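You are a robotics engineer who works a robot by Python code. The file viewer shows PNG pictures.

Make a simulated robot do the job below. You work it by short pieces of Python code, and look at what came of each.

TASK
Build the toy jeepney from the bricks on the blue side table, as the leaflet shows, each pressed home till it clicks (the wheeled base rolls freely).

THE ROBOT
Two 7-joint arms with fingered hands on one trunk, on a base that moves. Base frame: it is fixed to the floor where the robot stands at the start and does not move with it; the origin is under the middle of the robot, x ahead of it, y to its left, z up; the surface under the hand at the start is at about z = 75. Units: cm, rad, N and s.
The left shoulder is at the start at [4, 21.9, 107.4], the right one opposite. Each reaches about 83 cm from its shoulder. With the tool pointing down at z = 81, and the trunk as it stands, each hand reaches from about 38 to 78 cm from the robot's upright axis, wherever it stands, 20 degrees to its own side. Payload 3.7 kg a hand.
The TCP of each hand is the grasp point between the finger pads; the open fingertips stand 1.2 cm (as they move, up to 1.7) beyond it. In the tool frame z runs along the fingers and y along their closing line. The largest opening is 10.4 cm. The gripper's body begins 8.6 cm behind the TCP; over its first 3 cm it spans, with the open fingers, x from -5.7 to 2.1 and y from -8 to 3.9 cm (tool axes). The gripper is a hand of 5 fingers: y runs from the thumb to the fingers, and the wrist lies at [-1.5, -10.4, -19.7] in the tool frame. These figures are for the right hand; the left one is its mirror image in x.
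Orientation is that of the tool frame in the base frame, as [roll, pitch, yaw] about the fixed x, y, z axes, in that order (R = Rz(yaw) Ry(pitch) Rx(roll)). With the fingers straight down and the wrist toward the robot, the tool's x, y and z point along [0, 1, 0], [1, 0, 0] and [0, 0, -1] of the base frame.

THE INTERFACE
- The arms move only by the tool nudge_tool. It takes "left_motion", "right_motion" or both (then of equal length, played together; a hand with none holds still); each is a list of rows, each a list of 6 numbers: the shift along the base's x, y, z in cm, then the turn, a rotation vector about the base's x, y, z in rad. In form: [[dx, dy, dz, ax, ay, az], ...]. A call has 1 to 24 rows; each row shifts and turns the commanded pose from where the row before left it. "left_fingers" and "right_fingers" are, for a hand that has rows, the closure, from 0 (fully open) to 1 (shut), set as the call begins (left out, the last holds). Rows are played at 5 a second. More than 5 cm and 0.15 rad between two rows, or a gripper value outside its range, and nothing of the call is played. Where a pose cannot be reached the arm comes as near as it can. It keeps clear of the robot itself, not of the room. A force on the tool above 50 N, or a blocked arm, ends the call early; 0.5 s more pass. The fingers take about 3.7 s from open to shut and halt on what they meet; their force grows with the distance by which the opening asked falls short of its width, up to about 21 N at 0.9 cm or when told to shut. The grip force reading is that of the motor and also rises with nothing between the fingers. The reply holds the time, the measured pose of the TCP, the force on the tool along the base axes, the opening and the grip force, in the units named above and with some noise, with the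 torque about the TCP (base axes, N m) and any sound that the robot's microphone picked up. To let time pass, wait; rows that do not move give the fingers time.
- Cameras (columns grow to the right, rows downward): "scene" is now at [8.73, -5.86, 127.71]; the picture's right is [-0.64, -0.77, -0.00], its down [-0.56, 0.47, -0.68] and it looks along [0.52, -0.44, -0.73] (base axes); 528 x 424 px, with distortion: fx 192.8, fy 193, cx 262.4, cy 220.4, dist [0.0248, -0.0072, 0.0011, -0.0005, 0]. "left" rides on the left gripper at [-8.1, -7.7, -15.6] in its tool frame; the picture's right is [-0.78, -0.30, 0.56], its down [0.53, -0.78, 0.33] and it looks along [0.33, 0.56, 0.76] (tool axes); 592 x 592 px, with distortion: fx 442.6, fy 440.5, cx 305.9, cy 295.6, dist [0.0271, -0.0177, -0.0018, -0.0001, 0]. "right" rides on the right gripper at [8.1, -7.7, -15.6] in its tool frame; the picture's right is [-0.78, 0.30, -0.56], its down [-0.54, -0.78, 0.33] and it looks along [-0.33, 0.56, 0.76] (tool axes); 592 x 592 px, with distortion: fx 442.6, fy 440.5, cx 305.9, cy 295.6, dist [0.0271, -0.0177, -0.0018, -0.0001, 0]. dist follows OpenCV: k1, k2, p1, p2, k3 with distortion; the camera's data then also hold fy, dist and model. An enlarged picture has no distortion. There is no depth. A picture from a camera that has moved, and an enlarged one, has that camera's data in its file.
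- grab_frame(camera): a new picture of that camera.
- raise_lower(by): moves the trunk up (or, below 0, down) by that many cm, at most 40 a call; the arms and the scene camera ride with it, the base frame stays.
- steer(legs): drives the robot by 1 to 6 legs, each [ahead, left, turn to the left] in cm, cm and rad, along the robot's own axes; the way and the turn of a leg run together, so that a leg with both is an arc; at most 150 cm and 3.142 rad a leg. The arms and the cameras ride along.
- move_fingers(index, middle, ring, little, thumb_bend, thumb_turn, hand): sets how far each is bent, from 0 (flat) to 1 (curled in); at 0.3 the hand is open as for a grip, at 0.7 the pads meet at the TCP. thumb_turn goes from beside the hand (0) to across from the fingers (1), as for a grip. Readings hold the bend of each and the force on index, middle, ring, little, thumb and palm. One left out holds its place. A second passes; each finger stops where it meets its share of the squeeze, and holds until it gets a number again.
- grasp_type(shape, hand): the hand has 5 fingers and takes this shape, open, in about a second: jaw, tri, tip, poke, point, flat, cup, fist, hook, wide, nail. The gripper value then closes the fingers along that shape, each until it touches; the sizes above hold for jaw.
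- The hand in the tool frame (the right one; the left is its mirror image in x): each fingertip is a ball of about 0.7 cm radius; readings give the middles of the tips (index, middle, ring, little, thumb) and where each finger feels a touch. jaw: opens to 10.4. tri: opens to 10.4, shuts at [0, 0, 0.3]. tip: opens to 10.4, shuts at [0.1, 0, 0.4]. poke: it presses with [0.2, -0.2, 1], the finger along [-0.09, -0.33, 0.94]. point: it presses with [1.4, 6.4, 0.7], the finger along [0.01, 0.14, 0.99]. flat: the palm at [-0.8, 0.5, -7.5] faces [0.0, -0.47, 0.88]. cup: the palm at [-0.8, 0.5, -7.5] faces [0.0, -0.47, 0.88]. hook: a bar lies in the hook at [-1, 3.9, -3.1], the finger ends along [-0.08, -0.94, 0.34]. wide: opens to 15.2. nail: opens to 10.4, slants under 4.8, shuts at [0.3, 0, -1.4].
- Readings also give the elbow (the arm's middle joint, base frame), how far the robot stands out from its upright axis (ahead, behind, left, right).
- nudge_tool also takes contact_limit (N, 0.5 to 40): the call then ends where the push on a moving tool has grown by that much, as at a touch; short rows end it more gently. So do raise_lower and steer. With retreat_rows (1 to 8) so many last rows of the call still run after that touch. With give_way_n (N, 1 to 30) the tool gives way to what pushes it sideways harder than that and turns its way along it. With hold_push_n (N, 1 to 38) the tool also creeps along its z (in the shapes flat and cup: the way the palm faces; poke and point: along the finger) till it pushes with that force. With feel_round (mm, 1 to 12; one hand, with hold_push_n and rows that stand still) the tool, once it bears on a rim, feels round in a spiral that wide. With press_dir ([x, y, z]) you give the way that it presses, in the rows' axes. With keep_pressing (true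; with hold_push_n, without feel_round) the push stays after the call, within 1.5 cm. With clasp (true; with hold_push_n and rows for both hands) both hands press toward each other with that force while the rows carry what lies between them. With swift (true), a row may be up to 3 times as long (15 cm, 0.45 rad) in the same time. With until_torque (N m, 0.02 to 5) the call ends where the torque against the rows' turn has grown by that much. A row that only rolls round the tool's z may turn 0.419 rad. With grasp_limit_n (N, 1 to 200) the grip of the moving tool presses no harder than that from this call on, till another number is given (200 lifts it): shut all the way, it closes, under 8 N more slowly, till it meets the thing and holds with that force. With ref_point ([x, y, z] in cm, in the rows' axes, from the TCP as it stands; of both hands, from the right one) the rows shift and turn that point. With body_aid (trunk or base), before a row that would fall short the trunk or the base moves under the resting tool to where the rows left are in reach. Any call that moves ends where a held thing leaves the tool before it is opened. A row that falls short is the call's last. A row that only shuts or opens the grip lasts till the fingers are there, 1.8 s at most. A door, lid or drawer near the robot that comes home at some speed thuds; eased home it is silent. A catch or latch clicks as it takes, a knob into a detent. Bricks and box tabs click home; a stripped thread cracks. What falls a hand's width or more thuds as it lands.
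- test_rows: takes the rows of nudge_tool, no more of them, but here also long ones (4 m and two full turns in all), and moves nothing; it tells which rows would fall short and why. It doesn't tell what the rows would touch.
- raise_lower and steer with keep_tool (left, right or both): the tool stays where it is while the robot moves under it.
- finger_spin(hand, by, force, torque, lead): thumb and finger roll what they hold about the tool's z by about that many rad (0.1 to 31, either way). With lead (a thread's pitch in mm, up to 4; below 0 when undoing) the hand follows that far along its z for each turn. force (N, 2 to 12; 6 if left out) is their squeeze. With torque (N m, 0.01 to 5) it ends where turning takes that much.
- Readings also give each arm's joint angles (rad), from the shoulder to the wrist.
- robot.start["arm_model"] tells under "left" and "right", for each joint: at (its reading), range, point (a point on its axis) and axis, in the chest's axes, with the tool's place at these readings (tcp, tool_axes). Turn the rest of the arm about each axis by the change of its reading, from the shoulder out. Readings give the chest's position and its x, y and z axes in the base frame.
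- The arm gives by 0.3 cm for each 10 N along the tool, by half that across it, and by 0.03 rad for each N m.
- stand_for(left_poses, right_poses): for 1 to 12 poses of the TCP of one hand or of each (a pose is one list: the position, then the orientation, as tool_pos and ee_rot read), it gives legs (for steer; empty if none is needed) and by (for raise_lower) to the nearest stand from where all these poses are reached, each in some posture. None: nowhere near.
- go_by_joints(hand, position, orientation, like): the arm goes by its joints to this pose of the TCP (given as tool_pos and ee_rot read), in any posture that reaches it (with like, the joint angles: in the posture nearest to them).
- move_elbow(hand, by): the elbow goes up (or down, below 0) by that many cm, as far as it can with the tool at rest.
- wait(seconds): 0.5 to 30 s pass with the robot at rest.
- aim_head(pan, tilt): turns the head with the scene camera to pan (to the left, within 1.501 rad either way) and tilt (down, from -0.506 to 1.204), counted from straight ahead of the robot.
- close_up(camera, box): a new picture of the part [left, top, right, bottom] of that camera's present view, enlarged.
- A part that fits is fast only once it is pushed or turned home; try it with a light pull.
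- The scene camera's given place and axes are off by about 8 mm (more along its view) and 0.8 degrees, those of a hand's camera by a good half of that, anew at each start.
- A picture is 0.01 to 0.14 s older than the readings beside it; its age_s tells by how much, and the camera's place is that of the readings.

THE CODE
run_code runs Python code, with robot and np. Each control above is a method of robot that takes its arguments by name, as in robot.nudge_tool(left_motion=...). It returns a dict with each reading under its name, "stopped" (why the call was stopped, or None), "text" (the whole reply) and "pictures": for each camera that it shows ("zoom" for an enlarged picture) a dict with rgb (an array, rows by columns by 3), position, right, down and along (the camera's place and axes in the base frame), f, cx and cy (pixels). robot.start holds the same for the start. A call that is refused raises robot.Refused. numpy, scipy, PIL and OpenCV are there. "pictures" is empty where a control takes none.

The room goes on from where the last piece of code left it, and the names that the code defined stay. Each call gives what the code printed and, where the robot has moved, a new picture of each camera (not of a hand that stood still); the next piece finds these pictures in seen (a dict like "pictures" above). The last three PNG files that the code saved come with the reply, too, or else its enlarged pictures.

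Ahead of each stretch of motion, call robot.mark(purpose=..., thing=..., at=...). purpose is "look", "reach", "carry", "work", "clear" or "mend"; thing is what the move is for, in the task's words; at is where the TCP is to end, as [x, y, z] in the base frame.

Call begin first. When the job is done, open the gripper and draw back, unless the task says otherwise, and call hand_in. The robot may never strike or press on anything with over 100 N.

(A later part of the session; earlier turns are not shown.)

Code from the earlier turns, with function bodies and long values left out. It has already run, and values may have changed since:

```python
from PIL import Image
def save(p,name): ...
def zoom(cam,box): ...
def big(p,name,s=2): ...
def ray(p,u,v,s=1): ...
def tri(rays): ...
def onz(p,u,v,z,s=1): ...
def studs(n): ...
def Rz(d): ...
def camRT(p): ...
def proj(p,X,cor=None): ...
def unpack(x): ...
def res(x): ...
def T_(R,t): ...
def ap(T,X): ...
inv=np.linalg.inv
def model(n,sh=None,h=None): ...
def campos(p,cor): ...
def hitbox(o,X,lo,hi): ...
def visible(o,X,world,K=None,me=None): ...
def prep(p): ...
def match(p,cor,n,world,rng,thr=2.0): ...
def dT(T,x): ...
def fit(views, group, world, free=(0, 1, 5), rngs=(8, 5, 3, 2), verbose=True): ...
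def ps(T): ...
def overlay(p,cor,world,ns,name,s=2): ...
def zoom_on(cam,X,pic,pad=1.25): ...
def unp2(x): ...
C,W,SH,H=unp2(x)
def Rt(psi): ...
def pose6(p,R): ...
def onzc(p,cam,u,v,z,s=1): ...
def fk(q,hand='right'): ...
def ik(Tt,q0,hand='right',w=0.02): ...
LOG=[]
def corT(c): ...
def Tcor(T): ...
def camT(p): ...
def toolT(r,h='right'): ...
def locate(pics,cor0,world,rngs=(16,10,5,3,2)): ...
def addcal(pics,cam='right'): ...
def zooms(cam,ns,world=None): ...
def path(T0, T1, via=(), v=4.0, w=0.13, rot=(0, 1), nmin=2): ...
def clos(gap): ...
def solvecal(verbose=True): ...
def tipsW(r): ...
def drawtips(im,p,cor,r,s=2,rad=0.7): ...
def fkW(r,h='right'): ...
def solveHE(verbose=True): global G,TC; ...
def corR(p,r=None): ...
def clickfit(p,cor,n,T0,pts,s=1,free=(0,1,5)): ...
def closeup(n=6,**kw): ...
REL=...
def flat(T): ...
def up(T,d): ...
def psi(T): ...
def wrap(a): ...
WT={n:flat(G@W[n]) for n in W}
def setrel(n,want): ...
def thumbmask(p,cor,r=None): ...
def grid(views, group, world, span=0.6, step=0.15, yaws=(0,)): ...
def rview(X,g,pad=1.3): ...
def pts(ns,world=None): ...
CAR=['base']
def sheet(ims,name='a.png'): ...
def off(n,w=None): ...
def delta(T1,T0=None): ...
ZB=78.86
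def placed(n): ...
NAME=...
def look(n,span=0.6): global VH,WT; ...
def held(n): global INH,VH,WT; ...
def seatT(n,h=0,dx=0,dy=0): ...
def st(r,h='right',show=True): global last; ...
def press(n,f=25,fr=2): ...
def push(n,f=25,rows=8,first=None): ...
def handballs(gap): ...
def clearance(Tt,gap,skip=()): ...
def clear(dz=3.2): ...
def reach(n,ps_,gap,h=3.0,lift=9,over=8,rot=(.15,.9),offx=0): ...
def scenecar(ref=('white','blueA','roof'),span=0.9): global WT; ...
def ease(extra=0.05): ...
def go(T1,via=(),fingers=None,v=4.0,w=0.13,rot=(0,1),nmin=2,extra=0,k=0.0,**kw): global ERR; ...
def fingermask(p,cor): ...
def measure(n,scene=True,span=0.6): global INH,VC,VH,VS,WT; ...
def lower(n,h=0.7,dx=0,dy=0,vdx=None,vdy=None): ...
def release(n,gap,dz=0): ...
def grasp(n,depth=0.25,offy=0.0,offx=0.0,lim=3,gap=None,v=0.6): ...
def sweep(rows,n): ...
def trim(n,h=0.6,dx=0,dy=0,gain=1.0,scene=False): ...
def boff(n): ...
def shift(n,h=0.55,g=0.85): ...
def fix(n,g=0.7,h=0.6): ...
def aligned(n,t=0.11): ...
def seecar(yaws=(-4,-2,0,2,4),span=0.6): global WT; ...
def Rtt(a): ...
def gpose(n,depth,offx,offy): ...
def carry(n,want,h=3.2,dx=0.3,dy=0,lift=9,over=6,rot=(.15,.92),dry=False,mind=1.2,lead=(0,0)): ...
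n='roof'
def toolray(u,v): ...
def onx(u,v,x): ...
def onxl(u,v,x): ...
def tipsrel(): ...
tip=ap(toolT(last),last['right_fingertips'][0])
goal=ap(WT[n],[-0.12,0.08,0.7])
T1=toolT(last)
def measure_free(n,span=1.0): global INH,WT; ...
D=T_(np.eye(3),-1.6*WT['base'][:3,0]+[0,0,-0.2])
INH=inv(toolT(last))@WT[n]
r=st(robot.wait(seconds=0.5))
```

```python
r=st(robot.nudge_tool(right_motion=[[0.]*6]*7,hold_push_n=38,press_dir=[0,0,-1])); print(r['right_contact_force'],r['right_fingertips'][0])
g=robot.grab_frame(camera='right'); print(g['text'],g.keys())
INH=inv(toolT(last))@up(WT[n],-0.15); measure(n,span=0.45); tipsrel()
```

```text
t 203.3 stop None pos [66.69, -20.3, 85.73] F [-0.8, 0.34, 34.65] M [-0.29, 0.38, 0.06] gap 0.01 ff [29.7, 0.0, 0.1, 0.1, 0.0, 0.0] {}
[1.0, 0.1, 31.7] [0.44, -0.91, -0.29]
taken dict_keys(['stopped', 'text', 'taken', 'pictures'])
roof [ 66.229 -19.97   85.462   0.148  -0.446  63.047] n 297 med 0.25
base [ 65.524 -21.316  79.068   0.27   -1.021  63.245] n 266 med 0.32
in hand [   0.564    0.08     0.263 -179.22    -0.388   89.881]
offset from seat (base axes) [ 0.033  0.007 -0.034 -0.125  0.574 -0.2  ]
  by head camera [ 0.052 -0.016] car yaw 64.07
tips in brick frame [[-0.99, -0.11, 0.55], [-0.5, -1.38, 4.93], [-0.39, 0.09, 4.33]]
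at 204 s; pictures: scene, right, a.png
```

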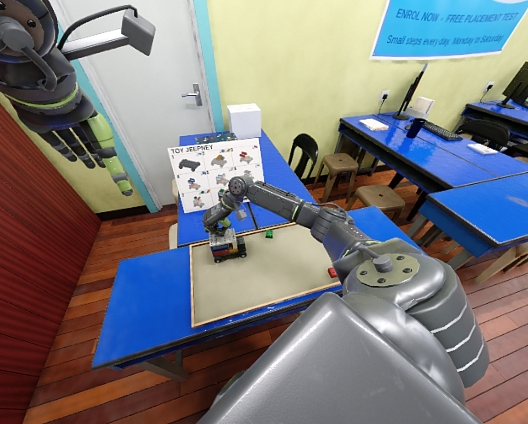

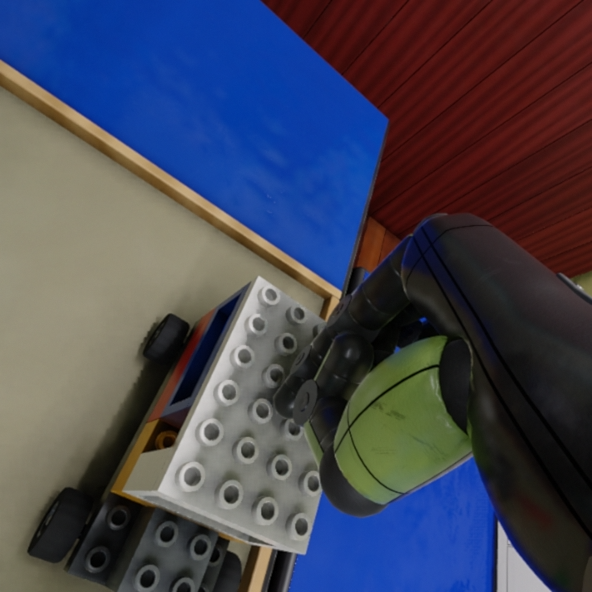

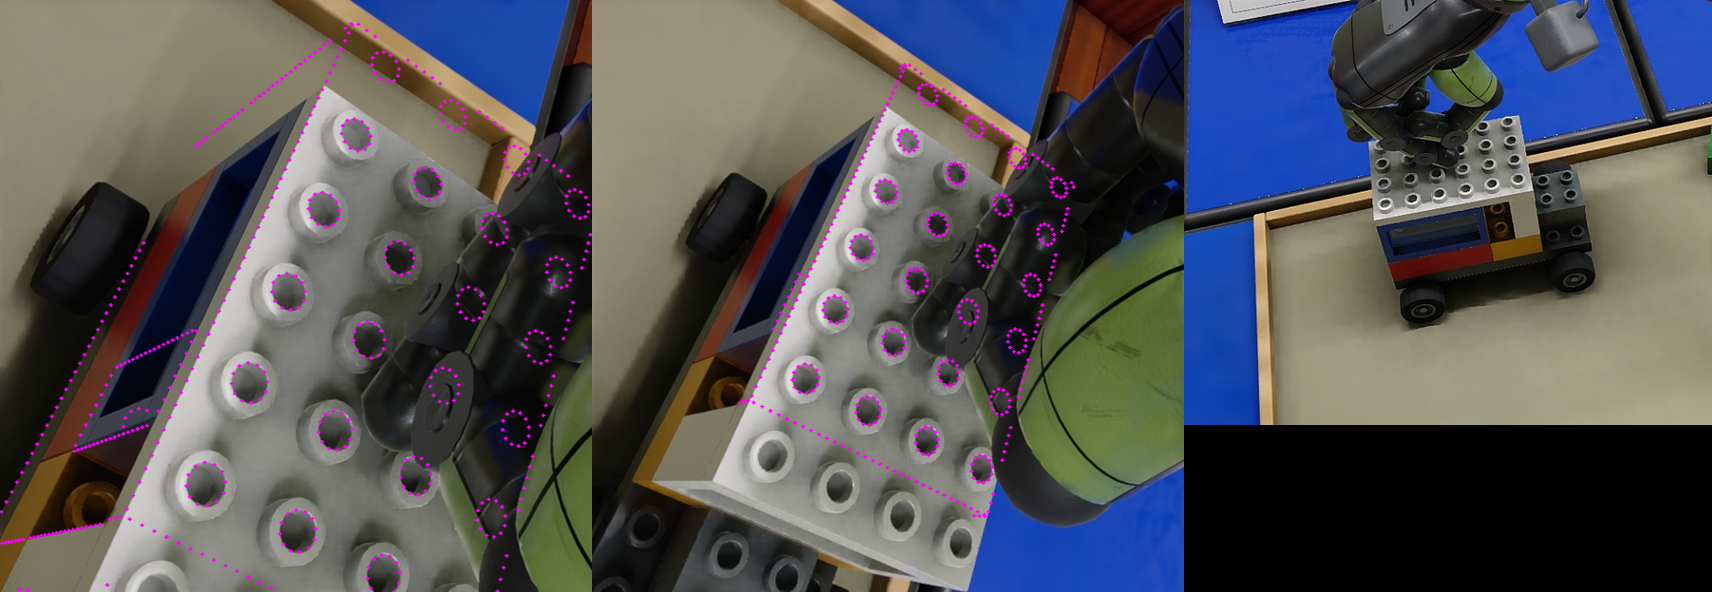

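```python
import os,glob
fs=sorted(glob.glob('[0-9]*.png'),key=lambda f:int(f.split('_')[0])); print(fs[-40:])
for rr in LOG[-4:]: print(rr['clock'],rr['right_tool_pos'],rr['right_fingertips'][0],rr['right_contact_force'],rr.get('right_touch'))
Image.new('RGB',(8,8)).save('a.png')
```

```text
[]
195.9 [66.43, -20.52, 86.85] [0.21, 0.01, 0.29] [0.4, 0.0, 1.4] [[0.38, -0.07, 0.72], None, None, None, None]
198.4 [66.55, -20.25, 86.38] [0.33, -0.21, 0.22] [-2.1, 0.6, 30.1] [[0.39, 0.12, 0.91], None, None, None, None]
201.2 [66.67, -20.29, 86.32] [0.28, -0.11, 0.22] [-0.3, 1.1, 27.8] [[0.5, 0.23, 0.94], None, None, None, None]
203.3 [66.69, -20.3, 85.73] [0.44, -0.91, -0.29] [1.0, 0.1, 31.7] [[0.76, -0.97, 0.49], None, None, None, None]
at 204 s; pictures: a.png
```

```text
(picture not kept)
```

```python
D=T_(np.eye(3),-1.6*WT['base'][:3,0]); B=flat(D@WT['base']); B[2,3]=ZB; WT['base']=B
for k in CAR[1:]+[n]: WT[k]=B@REL[k]
robot.mark(purpose='clear',thing=NAME[n],at=up(WT[n],3.3)[:3,3].tolist())
r=st(robot.nudge_tool(right_motion=[[0,0,0.7,0,0,0]]*4+[[0,0,1.0,0,0,0]]*3))
if r['right_tool_pos'][2]>88:
    robot.mark(purpose='reach',thing=NAME[n],at=up(WT[n],0.2)[:3,3].tolist())
    r=st(robot.grasp_type(shape='tip',hand='right')); print(r['right_fingertips'])
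def scenegroup(grp,span=1.5):
    global WT
    gs=robot.grab_frame(camera='scene')['pictures']['scene']; p=zoom_on('scene',pts(grp),gs,1.3)
    cor=Tcor(inv(camT(p))@G@camT(p)@corT(C['scene'])); VS=[(p,cor)]
    WT=grid(VS,grp,WT,span,0.15,yaws=(-2,0,2)); WT=fit(VS,grp,WT,rngs=(4,3,2))
scenegroup(CAR+[n]); measure_free(n,0.45); tipsrel()
```

```text
t 206.1 stop None pos [66.51, -20.61, 89.54] F [-0.7, 0.7, -0.6] M [0.0, -0.01, 0.03] gap 0.01 ff [0.0, 0.1, 0.1, 0.0, 0.0, 0.0] {}
t 207.0 stop None pos [66.46, -20.58, 89.51] F [-0.9, 0.1, 0.1] M [0.02, 0.02, -0.02] gap 9.27 ff [0.0, 0.0, 0.0, 0.1, 0.1, 0.0] {}
[[0.02, 5.68, 0.29], [-0.88, -0.38, -4.65], [-2.47, -0.71, -5.54], [-3.71, -0.89, -6.26], [0.0, -5.6, 0.28]]
base [ 65.697 -22.047  78.86    0.      0.     63.04 ] n 579 med 0.32
roof [ 66.377 -20.433  85.291   0.173  -0.313  63.22 ] n 379 med 0.26
base [ 65.638 -21.826  78.91    0.291  -0.568  63.323] n 256 med 0.21
in hand [   0.149    0.091    4.219 -179.713    0.279   89.932]
offset from seat (base axes) [ 0.04  -0.002 -0.035 -0.119  0.254 -0.104]
  by head camera [ 0.051 -0.038] car yaw 63.84
tips in brick frame [[5.61, -0.12, 3.9], [-0.43, -0.98, 8.88], [-5.67, -0.12, 3.97]]
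at 207 s; pictures: scene, right, a.png
```

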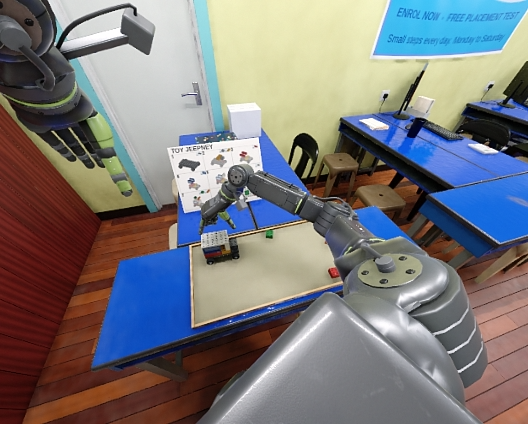

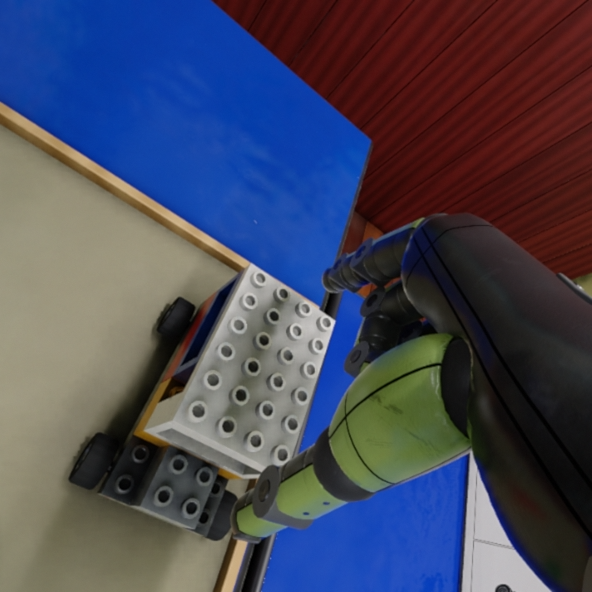

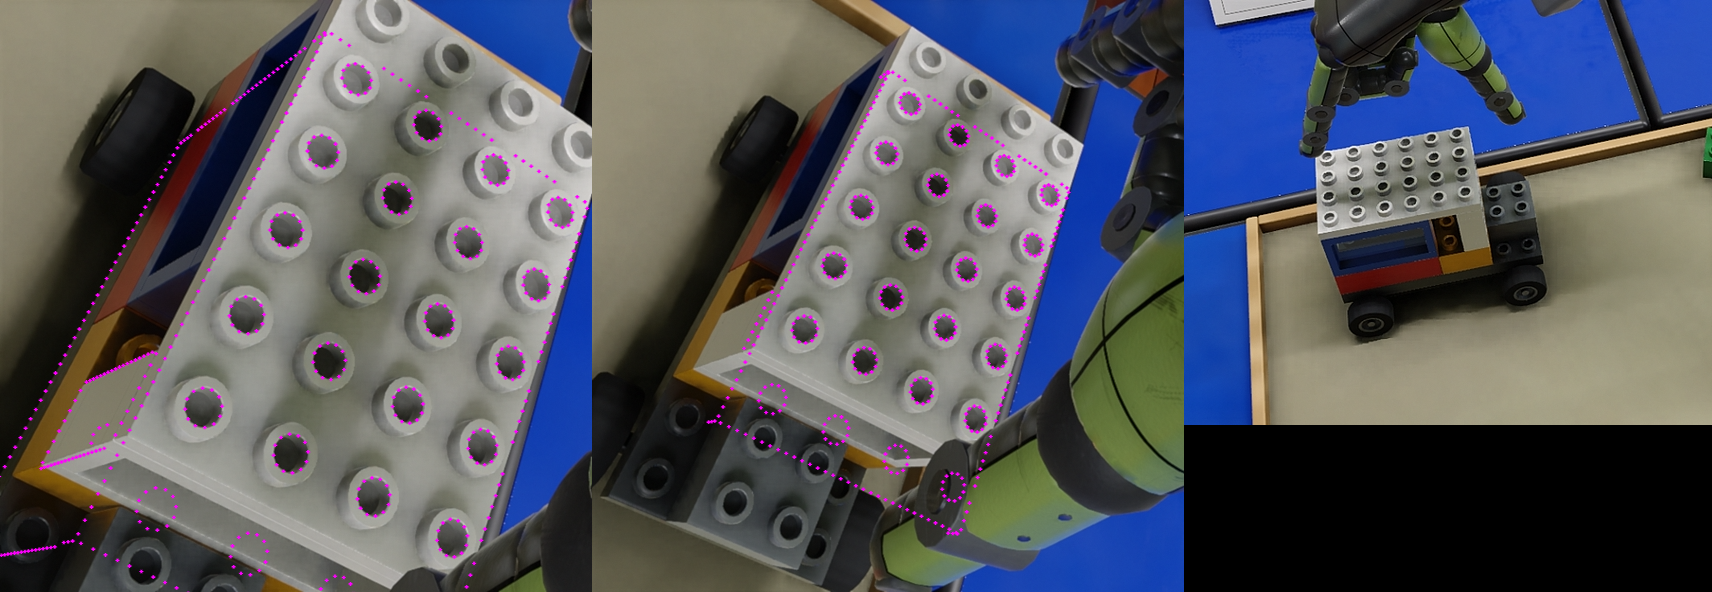

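```python
def unalias(grp):
    global WT
    g=robot.grab_frame(camera='right')['pictures']['right']; V=[rview(pts(grp),g,1.35)]; fingermask(*V[0]); best=(-1,None)
    for k in (-2,-1,0,1,2):
        D=T_(np.eye(3),1.6*k*WT['base'][:3,0]); w={m:(D@T if m in grp else T) for m,T in WT.items()}
        w=fit(V,grp,w,free=(0,1,2,5),rngs=(5,3,2),verbose=False); c=sum(len(match(*V[0],m,w,1.5,thr=4)[0]) for m in grp); print(k,c,end='; ')
        if c>best[0]: best=(c,w)
    WT=best[1]; print(ps(WT['base']))
unalias(CAR+[n]); INH=inv(toolT(last))@WT[n]; measure(n,span=0.3)
r=st(robot.move_fingers(index=0.23,thumb_bend=0.23,hand='right')); print(r['right_fingertips'])
Tg=gpose(n,-0.25,0,0); ERR=np.zeros(3)
r=go(Tg,via=[Tg[:3,3]+[0,0,3.6]]*3,v=0.7,rot=(0,.5),contact_limit=3)
INH=inv(toolT(last))@WT[n]; measure(n,span=0.3); tipsrel()
```

```text
-2 297; -1 386; 0 506; 1 836; 2 569; [ 66.367 -20.375  78.898   0.291  -0.568  63.26 ]
roof [ 67.113 -18.995  85.276   0.07   -0.253  63.188] n 429 med 0.26
base [ 66.363 -20.4    78.893   0.257  -0.106  63.182] n 510 med 0.21
in hand [   0.142    1.706    4.235 -179.816    0.219   89.964]
offset from seat (base axes) [ 0.003 -0.007 -0.019 -0.187 -0.147  0.007]
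  by head camera [ 0.033 -0.027] car yaw 63.38
t 208.4 stop None pos [66.46, -20.58, 89.51] F [0.12, 0.07, -0.26] M [0.01, 0.0, -0.03] gap 11.36 ff [0.1, 0.0, 0.0, 0.0, 0.0, 0.1] {}
[[0.72, 6.46, 0.14], [-0.88, -0.38, -4.65], [-2.47, -0.71, -5.54], [-3.71, -0.89, -6.26], [0.0, -6.54, 0.0]]
t 211.3 stop None pos [67.09, -19.05, 85.43] F [-0.1, -0.6, -0.2] M [0.01, -0.02, -0.04] gap 11.75 ff [0.1, 0.0, 0.0, 0.0, 0.1, 0.0] {}
   rows 10 err [-0.023 -0.055 -0.096] [-0.002 -0.001 -0.001] q [0.773, 0.696, -0.723, 1.381, 1.381, -1.199, -0.777]
roof [ 66.994 -19.095  85.199   0.14   -0.13   63.222] n 363 med 0.31
base [ 66.256 -20.503  78.802   0.269  -0.026  63.149] n 420 med 0.21
in hand [   0.066   -0.083    0.231 -179.745    0.222   89.93 ]
offset from seat (base axes) [-0.008  0.008 -0.003 -0.128 -0.104  0.073]
  by head camera [ 0.024 -0.043] car yaw 63.58
tips in brick frame [[6.79, 0.62, 0.33], [-0.28, -0.92, 4.89], [-6.46, -0.06, 0.26]]
at 211 s; pictures: scene, right, a.png
```

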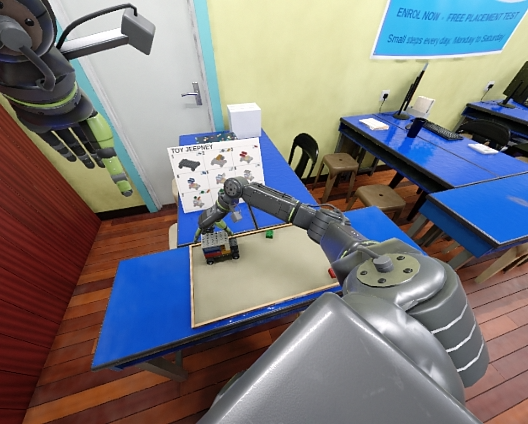

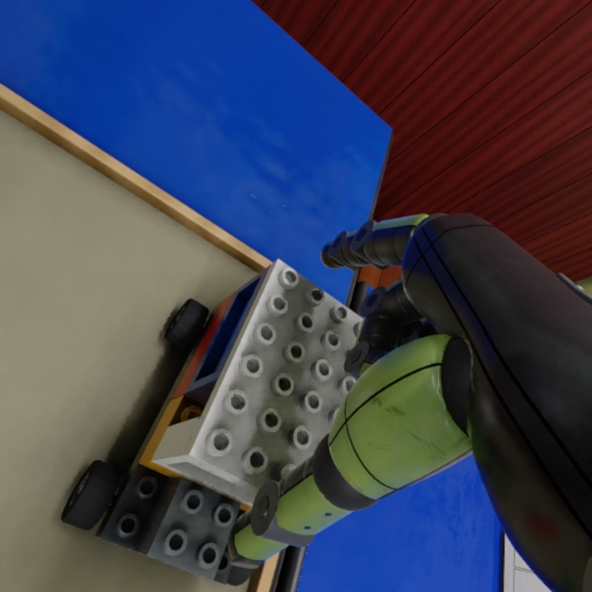

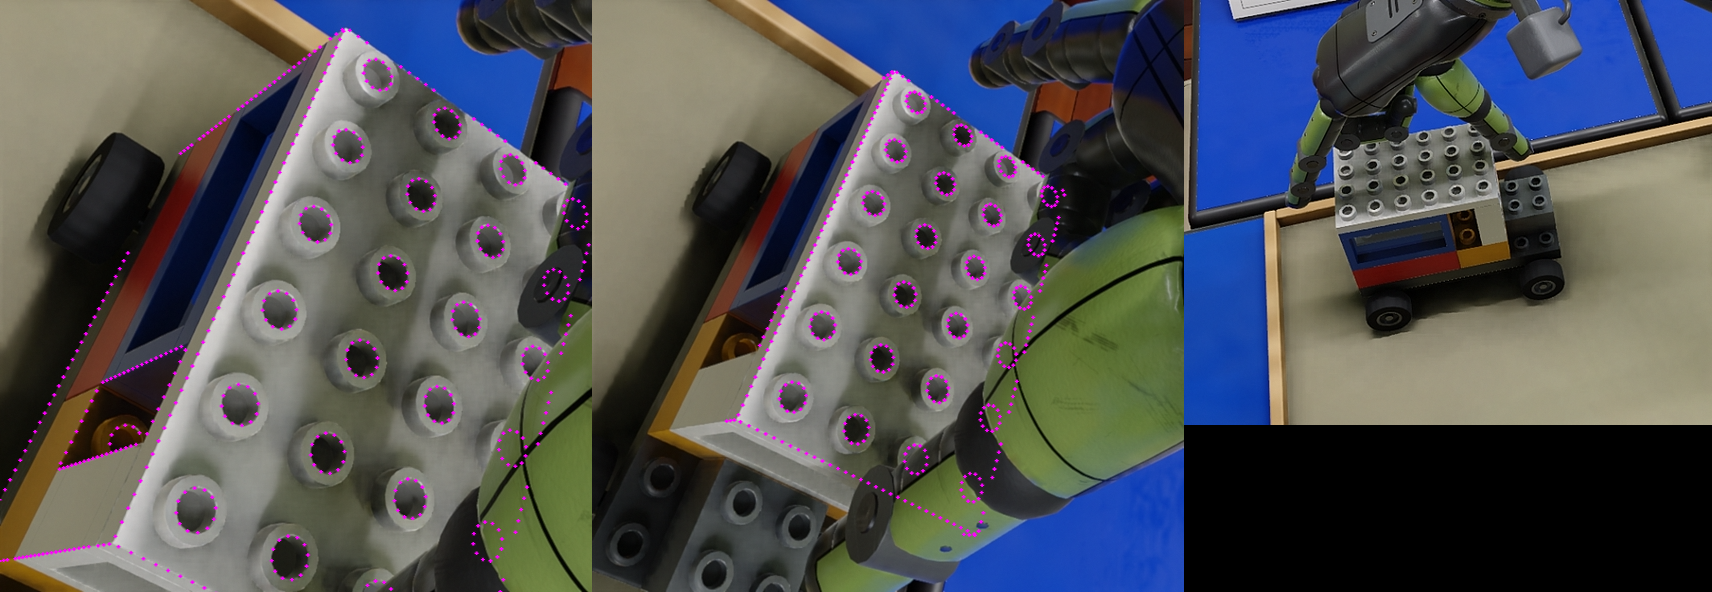

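```python
robot.mark(purpose='work',thing=NAME[n],at=up(toolT(last),0.4)[:3,3].tolist())
r=st(robot.nudge_tool(right_motion=[[0,0,-0.15,0,0,0]]+[[0.]*6]*9,right_fingers=clos(8.4),grasp_limit_n=8)); print(r['right_grip_force'],r['right_fingertips'],r.get('right_touch'))
if r['right_grip_force']>4:
    r=st(robot.nudge_tool(right_motion=[[0,0,0.2,0,0,0]]*3+[[0.]*6]*3))
    for k in CAR+[n]: WT[k]=up(WT[k],0.3)
    measure_free(n,0.6); tipsrel()
```

```text
t 213.4 stop None pos [67.03, -18.99, 85.35] F [-0.45, 0.24, 1.31] M [-0.04, 0.01, -0.03] gap 9.05 ff [7.8, 0.1, 0.1, 0.0, 7.8, 0.0] {}
8.4 [[0.09, 4.92, 0.4], [-0.9, -0.3, -5.69], [-2.47, -0.61, -6.52], [-3.75, -0.61, -6.97], [-0.05, -5.54, 0.28]] [[0.18, 4.52, 0.25], None, None, None, [-0.08, -5.0, 0.16]]
t 214.8 stop None pos [67.11, -19.1, 86.22] F [-0.48, -0.09, 3.36] M [-0.28, 0.14, 0.03] gap 9.04 ff [5.6, 0.0, 0.0, 0.0, 7.2, 0.1] {}
roof [ 66.751 -19.7    85.536   0.083  -3.191  63.083] n 333 med 0.27
base [ 66.138 -20.81   79.085   0.381  -2.949  63.012] n 411 med 0.17
in hand [   0.051   -0.693    0.689 -179.745    3.569   90.021]
offset from seat (base axes) [-0.002 -0.001 -0.023 -0.294 -0.242  0.072]
  by head camera [ 0.026 -0.047] car yaw 63.31
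tips in brick frame [[5.24, 0.12, -0.1], [0.74, -0.93, 6.57], [-4.71, -0.02, 0.73]]
at 215 s; pictures: scene, right, a.png
```

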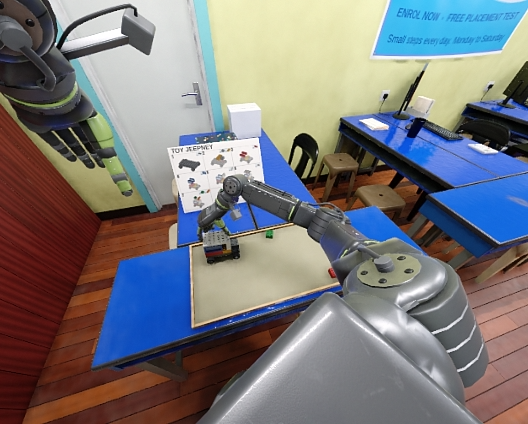

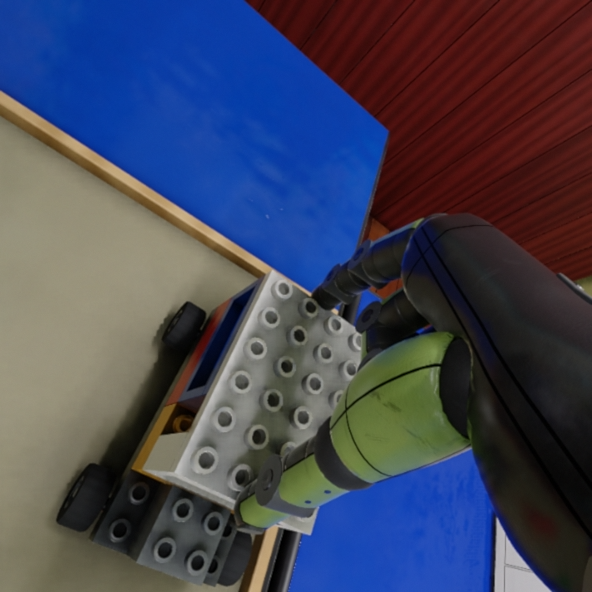

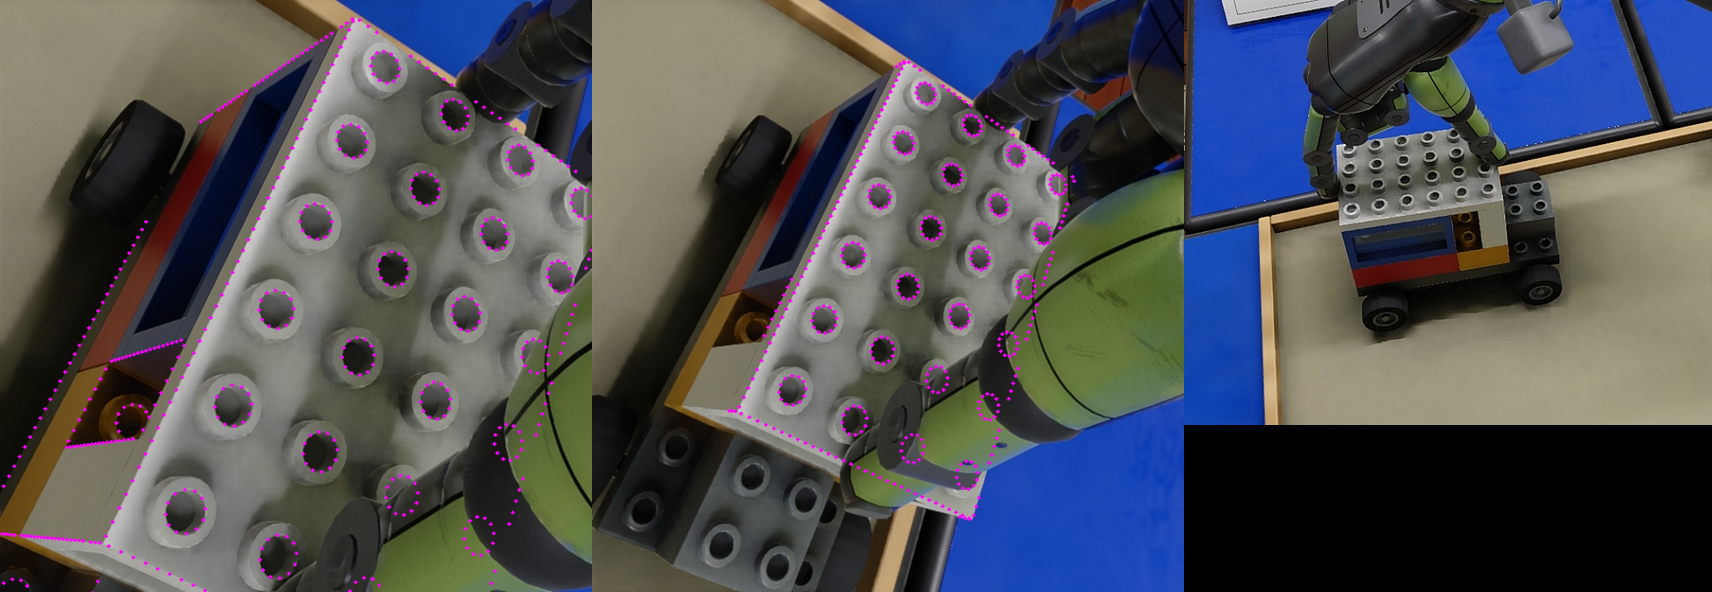

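```python
r=st(robot.nudge_tool(right_motion=[[0,0,-0.2,0,0,0]]*3,contact_limit=6))
robot.mark(purpose='clear',thing=NAME[n],at=up(toolT(last),3)[:3,3].tolist())
r=st(robot.nudge_tool(right_motion=[[0.]*6],right_fingers=0.0,grasp_limit_n=200)); print(r['right_fingertips'])
clear(3.0); placed('roof')
V=seecar(yaws=(-2,0,2),span=0.8); unalias(CAR)
sheet([overlay(*V[0],WT,CAR,None,1)])
```

```text
t 216.0 stop stopped in row 3 (right hand): the force on the tool changed by as much as was asked; the commanded pose now lies on the row's line, as far along as the tool got pos [67.12, -18.99, 86.35] F [0.5, 0.3, 3.6] M [-0.05, 0.03, 0.01] gap 8.44 ff [2.7, 0.0, 0.0, 0.1, 3.5, 0.0] {}
t 220.8 stop None pos [66.97, -19.07, 86.17] F [0.05, -0.1, 0.9] M [0.02, 0.0, 0.0] gap 9.17 ff [0.0, 0.0, 0.1, 0.1, 0.0, 0.1] {}
[[0.04, 5.77, 0.24], [-0.93, -0.42, -4.7], [-2.51, -0.65, -5.55], [-3.56, -0.77, -6.19], [0.02, -5.94, 0.06]]
t 222.1 stop None pos [66.93, -19.07, 89.11] F [0.2, -0.3, 0.0] M [0.02, -0.01, 0.0] gap 9.17 ff [0.0, 0.0, 0.1, 0.0, 0.0, 0.1] {}
   rows 2 err [-0.04  0.   -0.06] [ 0.001  0.    -0.002] q [0.815, 0.721, -0.705, 1.442, 1.391, -1.26, -0.714]
base [ 66.012 -21.013  78.951   0.      0.     63.09 ] n 741 med 0.33
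-2 349; -1 482; 0 736; 1 521; 2 466; [ 66.015 -21.011  78.953   0.      0.     63.096]
at 225 s; pictures: scene, right, a.png
```

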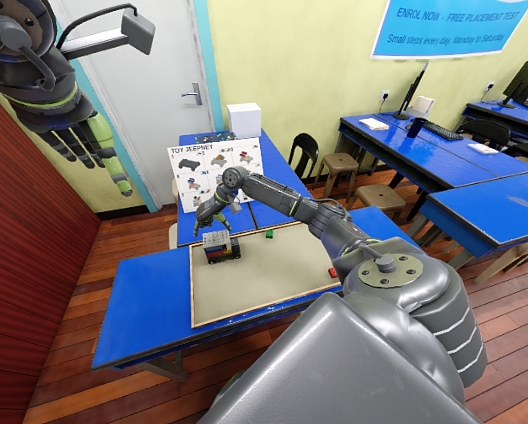

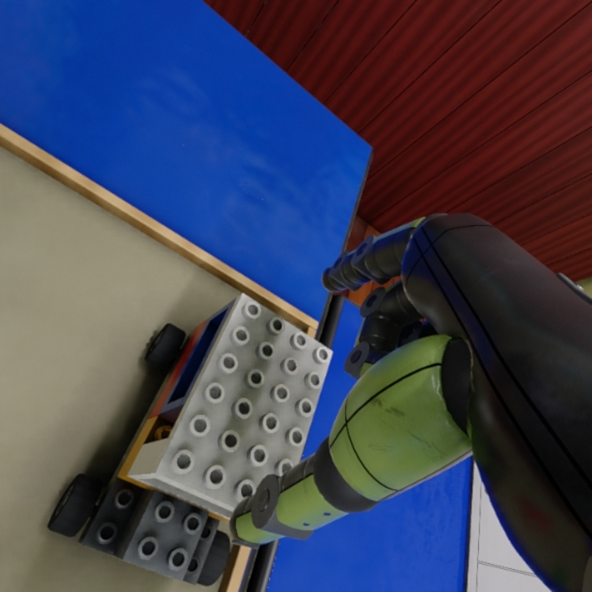

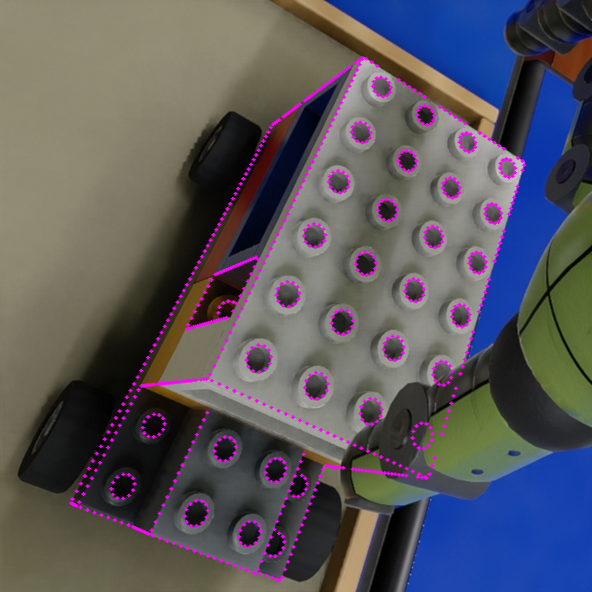

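```python
n='green'
reach(n,ps(WT[n])[5]+90,4.9,h=2.8,lift=1.5,over=10,rot=(.1,.9))
if last['stopped'] is None and np.linalg.norm(toolT(last)[:2,3]-WT[n][:2,3])<0.7:
    grasp(n,0.15,v=0.7)
```

```text
t 230.8 stop None pos [60.78, -40.7, 80.59] F [0.7, 0.5, -0.3] M [0.02, 0.0, -0.02] gap 4.81 ff [0.0, 0.0, 0.0, 0.1, 0.1, 0.0] {}
   rows 10 err [0.254 0.114 0.194] [0.009 0.005 0.001] q [0.401, 1.045, -0.475, 1.272, 1.653, -1.004, -0.988]
green [ 60.571 -40.784  77.604   0.      0.    -46.953] n 153 med 0.37
t 232.8 stop None pos [60.55, -40.69, 77.3] F [-0.1, -0.5, -0.3] M [0.01, 0.0, 0.0] gap 4.81 ff [0.0, 0.1, 0.0, 0.0, 0.0, 0.0] {}
   rows 7 err [-0.021  0.094 -0.154] [-0.01  -0.003  0.002] q [0.384, 0.995, -0.485, 1.213, 1.63, -0.96, -1.045]
green [ 60.413 -40.847  77.473   0.      0.    -47.049] n 131 med 0.59
   rest [-0.137 -0.157  0.023  0.01   0.003 -0.004]
t 234.6 stop None pos [60.54, -40.86, 77.46] F [-0.21, 0.08, 0.02] M [0.01, 0.03, 0.01] gap 2.53 ff [18.9, 0.0, 0.0, 0.0, 19.0, 0.0] {}
   tips [[0.44, 1.8, 0.42], [-0.95, -0.29, -5.31], [-2.53, -0.61, -6.08], [-3.55, -0.66, -6.7], [-0.07, -2.24, 0.33]] [[0.39, 1.35, 0.37], None, None, None, [-0.05, -1.69, 0.28]]
green [ 60.328 -40.85   77.54   -0.348   0.77  -37.684] n 119 med 0.37
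in hand [  0.152  -0.149  -0.081 179.994  -1.237 170.832]
at 235 s; pictures: scene, right, a.png
```

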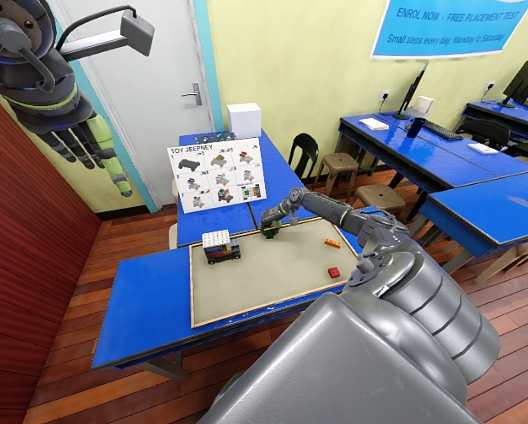

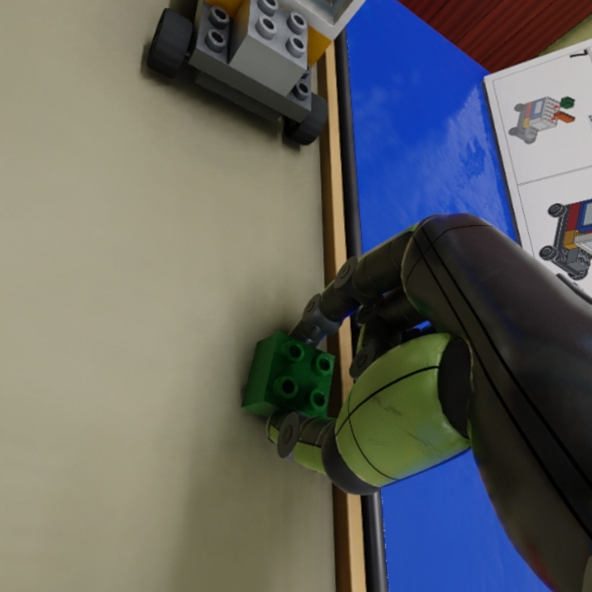

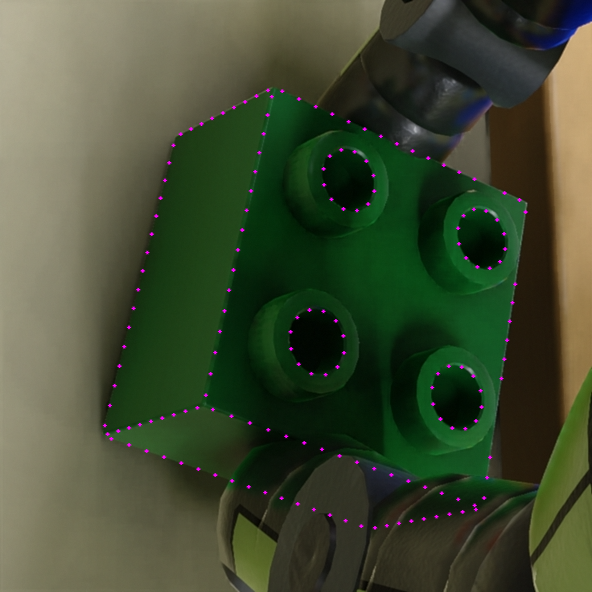

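```python
carry(n,58,h=2.0,dx=0,lift=15,over=3.5,rot=(.15,.9)); print(last['right_fingertips'])
```

```text
t 237.5 stop None pos [67.65, -18.29, 89.23] F [0.1, 0.3, -0.1] M [-0.01, 0.03, -0.01] gap 2.55 ff [20.9, 0.0, 0.0, 0.1, 20.8, 0.0] {}
   rows 12 err [-0.024 -0.163  0.034] [ 0.007  0.001 -0.002] q [0.789, 0.726, -0.705, 1.518, 1.274, -1.187, -0.499]
green [ 67.317 -18.095  89.178   1.785   1.507 -29.646] n 55 med 0.59
base [ 66.074 -20.989  78.936   0.223  -0.045  63.221] n 794 med 0.27
in hand [   0.385   -0.039    0.046 -178.6     -2.474  173.476]
offset from seat (base axes) [-0.048  0.234  1.919  1.238 -1.782 -2.887]
  by head camera [0.012 0.259] car yaw 63.49
[[0.44, 1.8, 0.42], [-0.89, -0.19, -5.89], [-2.52, -0.37, -6.52], [-3.71, -0.6, -7.12], [0.53, -2.18, 0.33]]
at 237 s; pictures: scene, right, a.png
```

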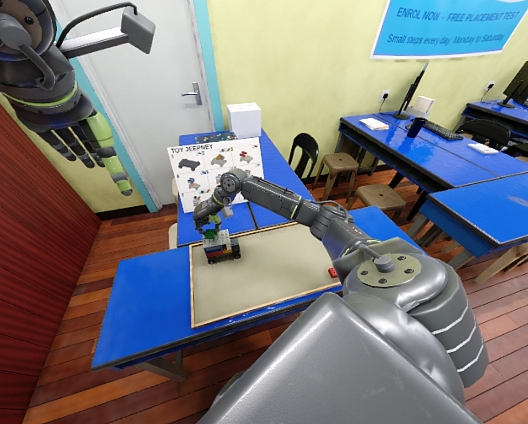

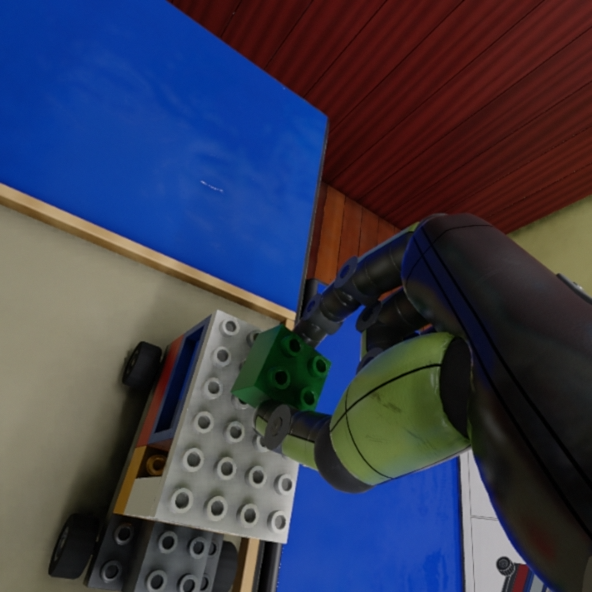

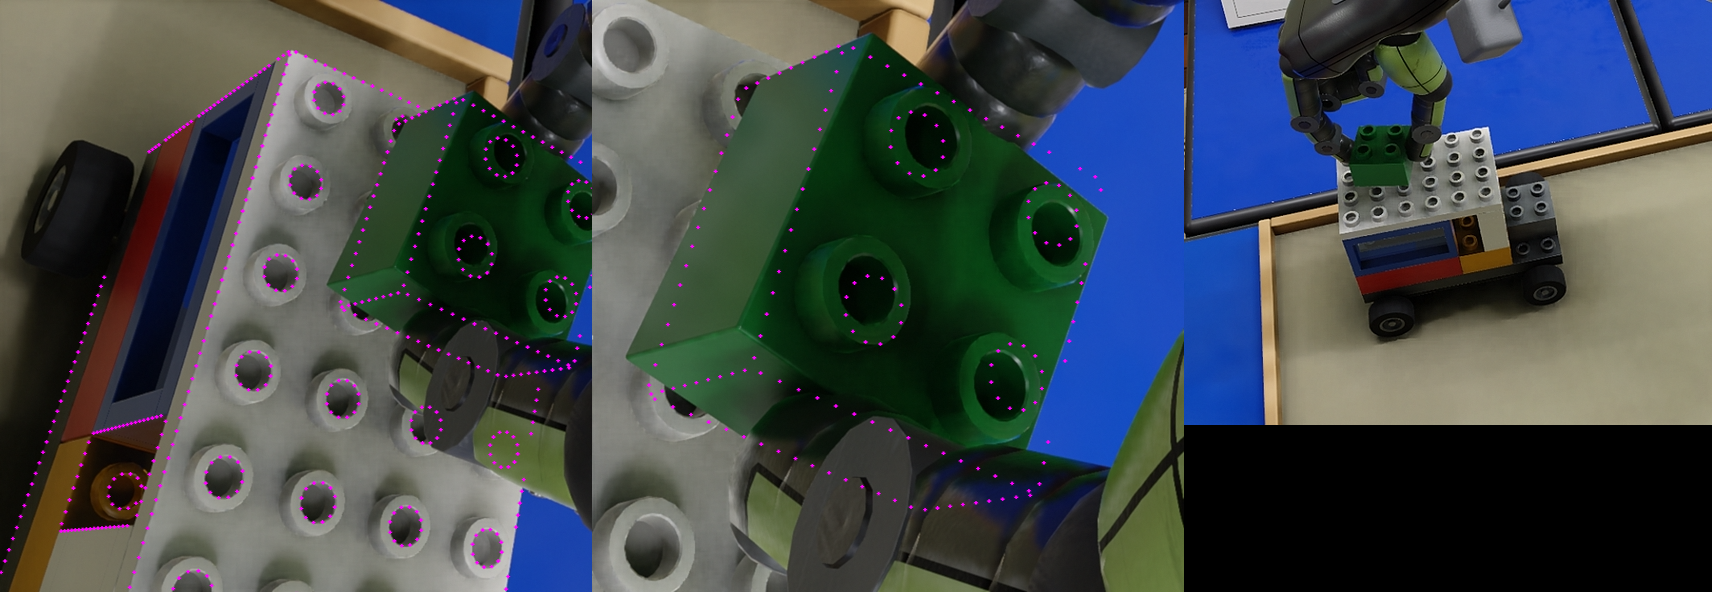

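```python
WT=grid(VH,[n],WT,0.4,0.1,yaws=np.arange(-14,3,2)); INH=inv(toolT(last))@WT[n]; measure(n)
ok=len(match(*VH[0],n,WT,2)[0])>95
if ok:
    lower(n,0.7); print(boff(n),last['right_fingertips'])
```

```text
green [ 67.195 -18.109  89.291   0.265   3.528 -38.904] n 125 med 0.39
base [ 66.073 -20.99   78.937   0.222  -0.044  63.235] n 799 med 0.28
in hand [   0.473   -0.122   -0.07   179.728   -4.42  -177.243]
offset from seat (base axes) [ -0.114   0.336   2.031   3.261  -0.617 -12.143]
  by head camera [-0.105  0.293] car yaw 63.49
t 238.9 stop None pos [67.94, -18.17, 87.78] F [-0.1, 0.2, -1.0] M [0.01, 0.02, 0.06] gap 2.46 ff [20.3, 0.0, 0.0, 0.0, 20.3, 0.0] {}
   rows 5 err [-0.085  0.066 -0.145] [-0.003 -0.    -0.   ] q [0.812, 0.693, -0.726, 1.424, 1.349, -1.215, -0.785]
green [ 67.464 -18.108  87.82    0.308  -0.197 -25.88 ] n 121 med 0.51
base [ 65.943 -20.918  78.825   0.263  -0.082  63.256] n 924 med 0.27
in hand [   0.456   -0.137   -0.074 -179.797   -4.099 -178.159]
offset from seat (base axes) [ 0.007 -0.052  0.671 -0.458 -0.225  0.866]
  by head camera [ 0.035 -0.095] car yaw 63.52
[ 0.015 -0.067  0.671] [[0.44, 1.8, 0.42], [-0.89, -0.19, -5.89], [-2.52, -0.37, -6.52], [-3.71, -0.6, -7.12], [0.53, -2.18, 0.33]]
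at 239 s; pictures: scene, right, a.png
```

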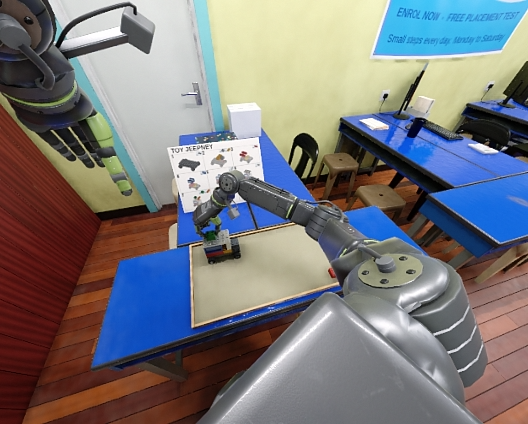

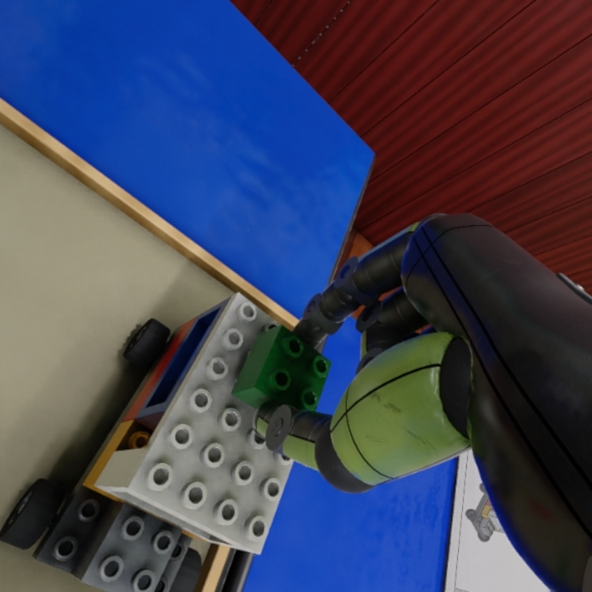

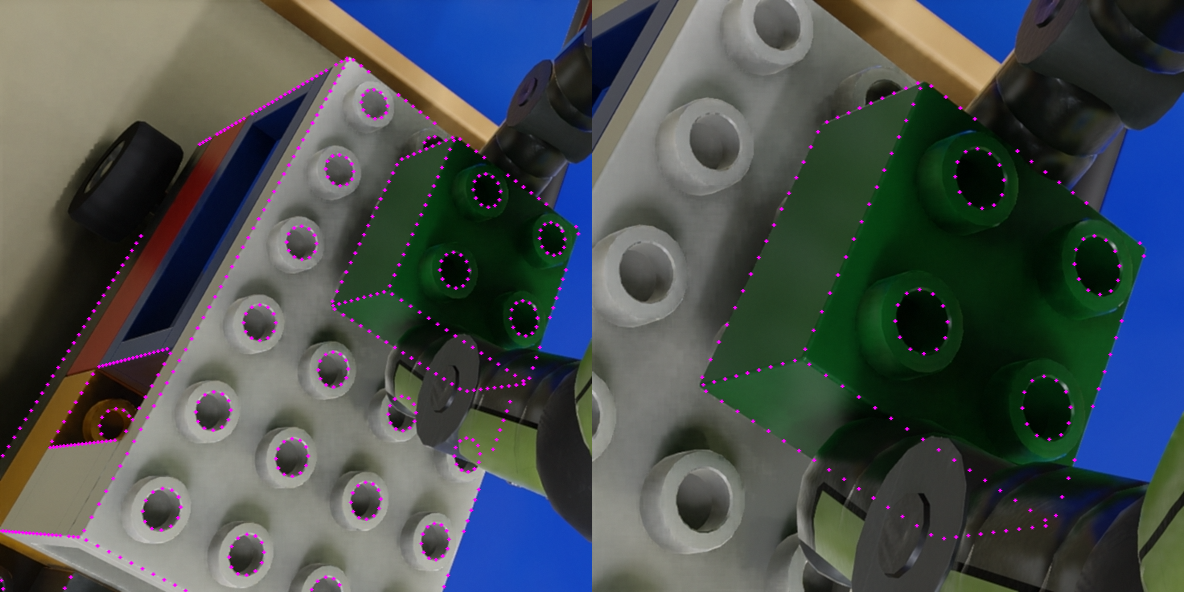

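```python
push(n,15,rows=10,first=fix(n,g=0.9)); print(boff(n))
```

```text
t 241.3 stop None pos [68.1, -18.02, 86.93] F [-0.87, 0.23, 12.4] M [-0.03, 0.06, -0.06] gap 2.58 ff [22.5, 0.0, 0.0, 0.1, 22.5, 0.0] {'heard': 'click'}
green [ 67.634 -17.944  87.121   0.054   0.149 -26.958] n 113 med 0.46
base [ 66.178 -20.779  78.793   0.272  -0.037  63.318] n 952 med 0.28
in hand [   0.439   -0.125   -0.226  179.404   -4.483 -177.898]
offset from seat (base axes) [-0.007  0.011  0.006 -0.123 -0.018 -0.275]
  by head camera [ 0.039 -0.018] car yaw 63.5
[-0.006  0.007  0.006]
at 241 s; pictures: scene, right, a.png
```

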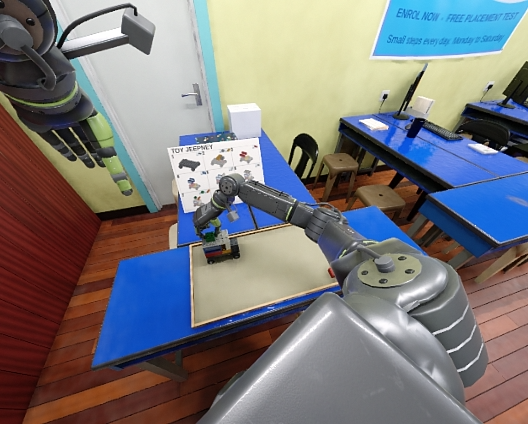

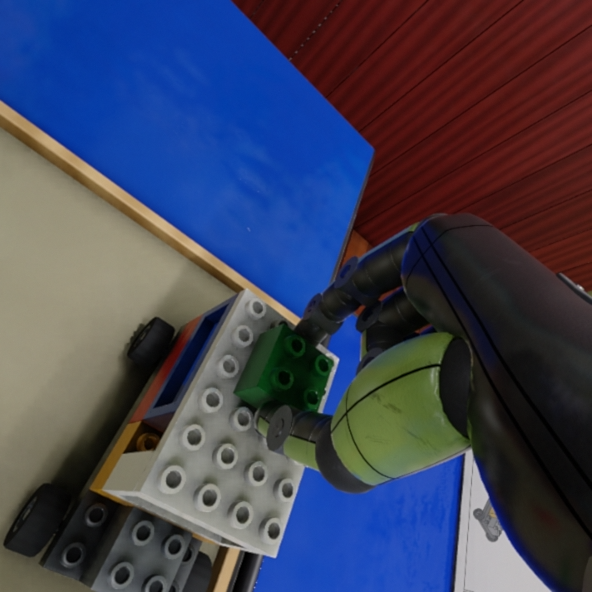

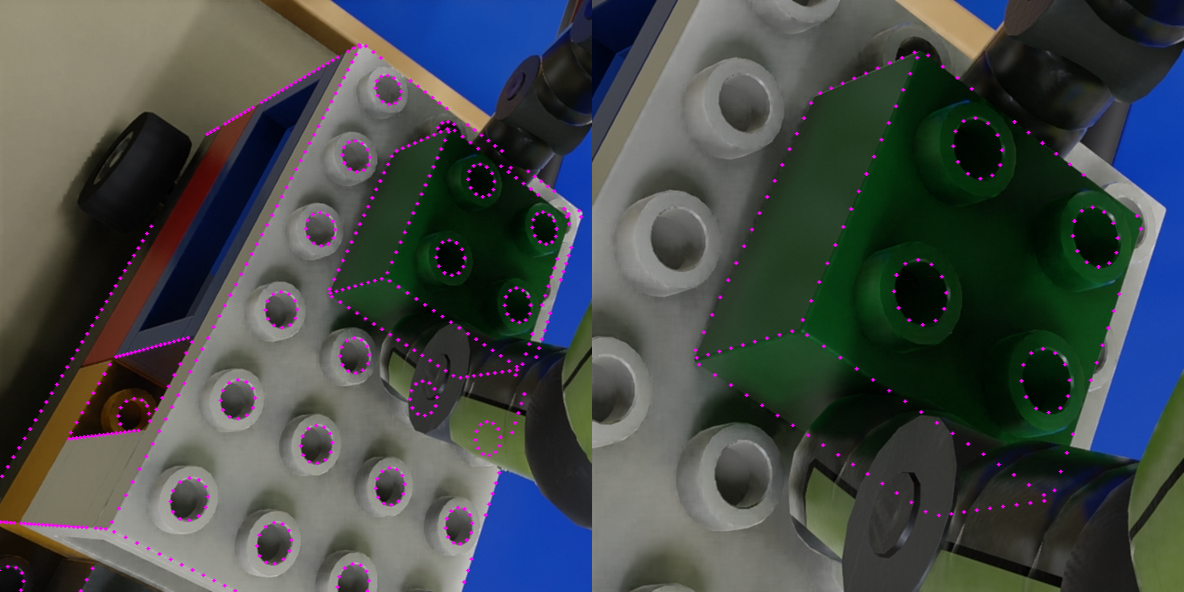

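```python
dz=last['right_contact_force'][2]*0.068+0.4
r=st(robot.nudge_tool(right_motion=[[0,0,dz/4,0,0,0]]*4+[[0.]*6]*2))
D=toolT(last)@INH@inv(WT[n]); 
for k in CAR: WT[k]=up(WT[k],0.2)
measure(n,span=0.45)
w=fit(VC,['base','grey','yellow','redB'],WT,free=(2,),rngs=(4,2),verbose=False); w=fit(VC,['roof'],w,free=(2,),rngs=(4,2),verbose=False); print('roof over base',off('roof',w))
```

```text
t 242.6 stop None pos [67.9, -18.34, 87.32] F [0.09, -0.19, -1.59] M [0.03, -0.03, 0.01] gap 2.49 ff [20.2, 0.0, 0.1, 0.0, 20.2, 0.0] {}
green [ 67.482 -18.366  87.457   0.059  -0.905 -22.218] n 111 med 0.3
base [ 66.49  -21.059  79.052   0.007  -0.314  63.128] n 452 med 0.86
in hand [   0.358   -0.199   -0.163 -179.793   -3.161  177.431]
offset from seat (base axes) [-0.304  0.333  0.07  -0.896  0.219  4.657]
  by head camera [-0.312  0.04 ] car yaw 68.24
roof over base [-0.    -0.    -0.034  0.     0.    -0.   ]
at 243 s; pictures: scene, right, a.png
```

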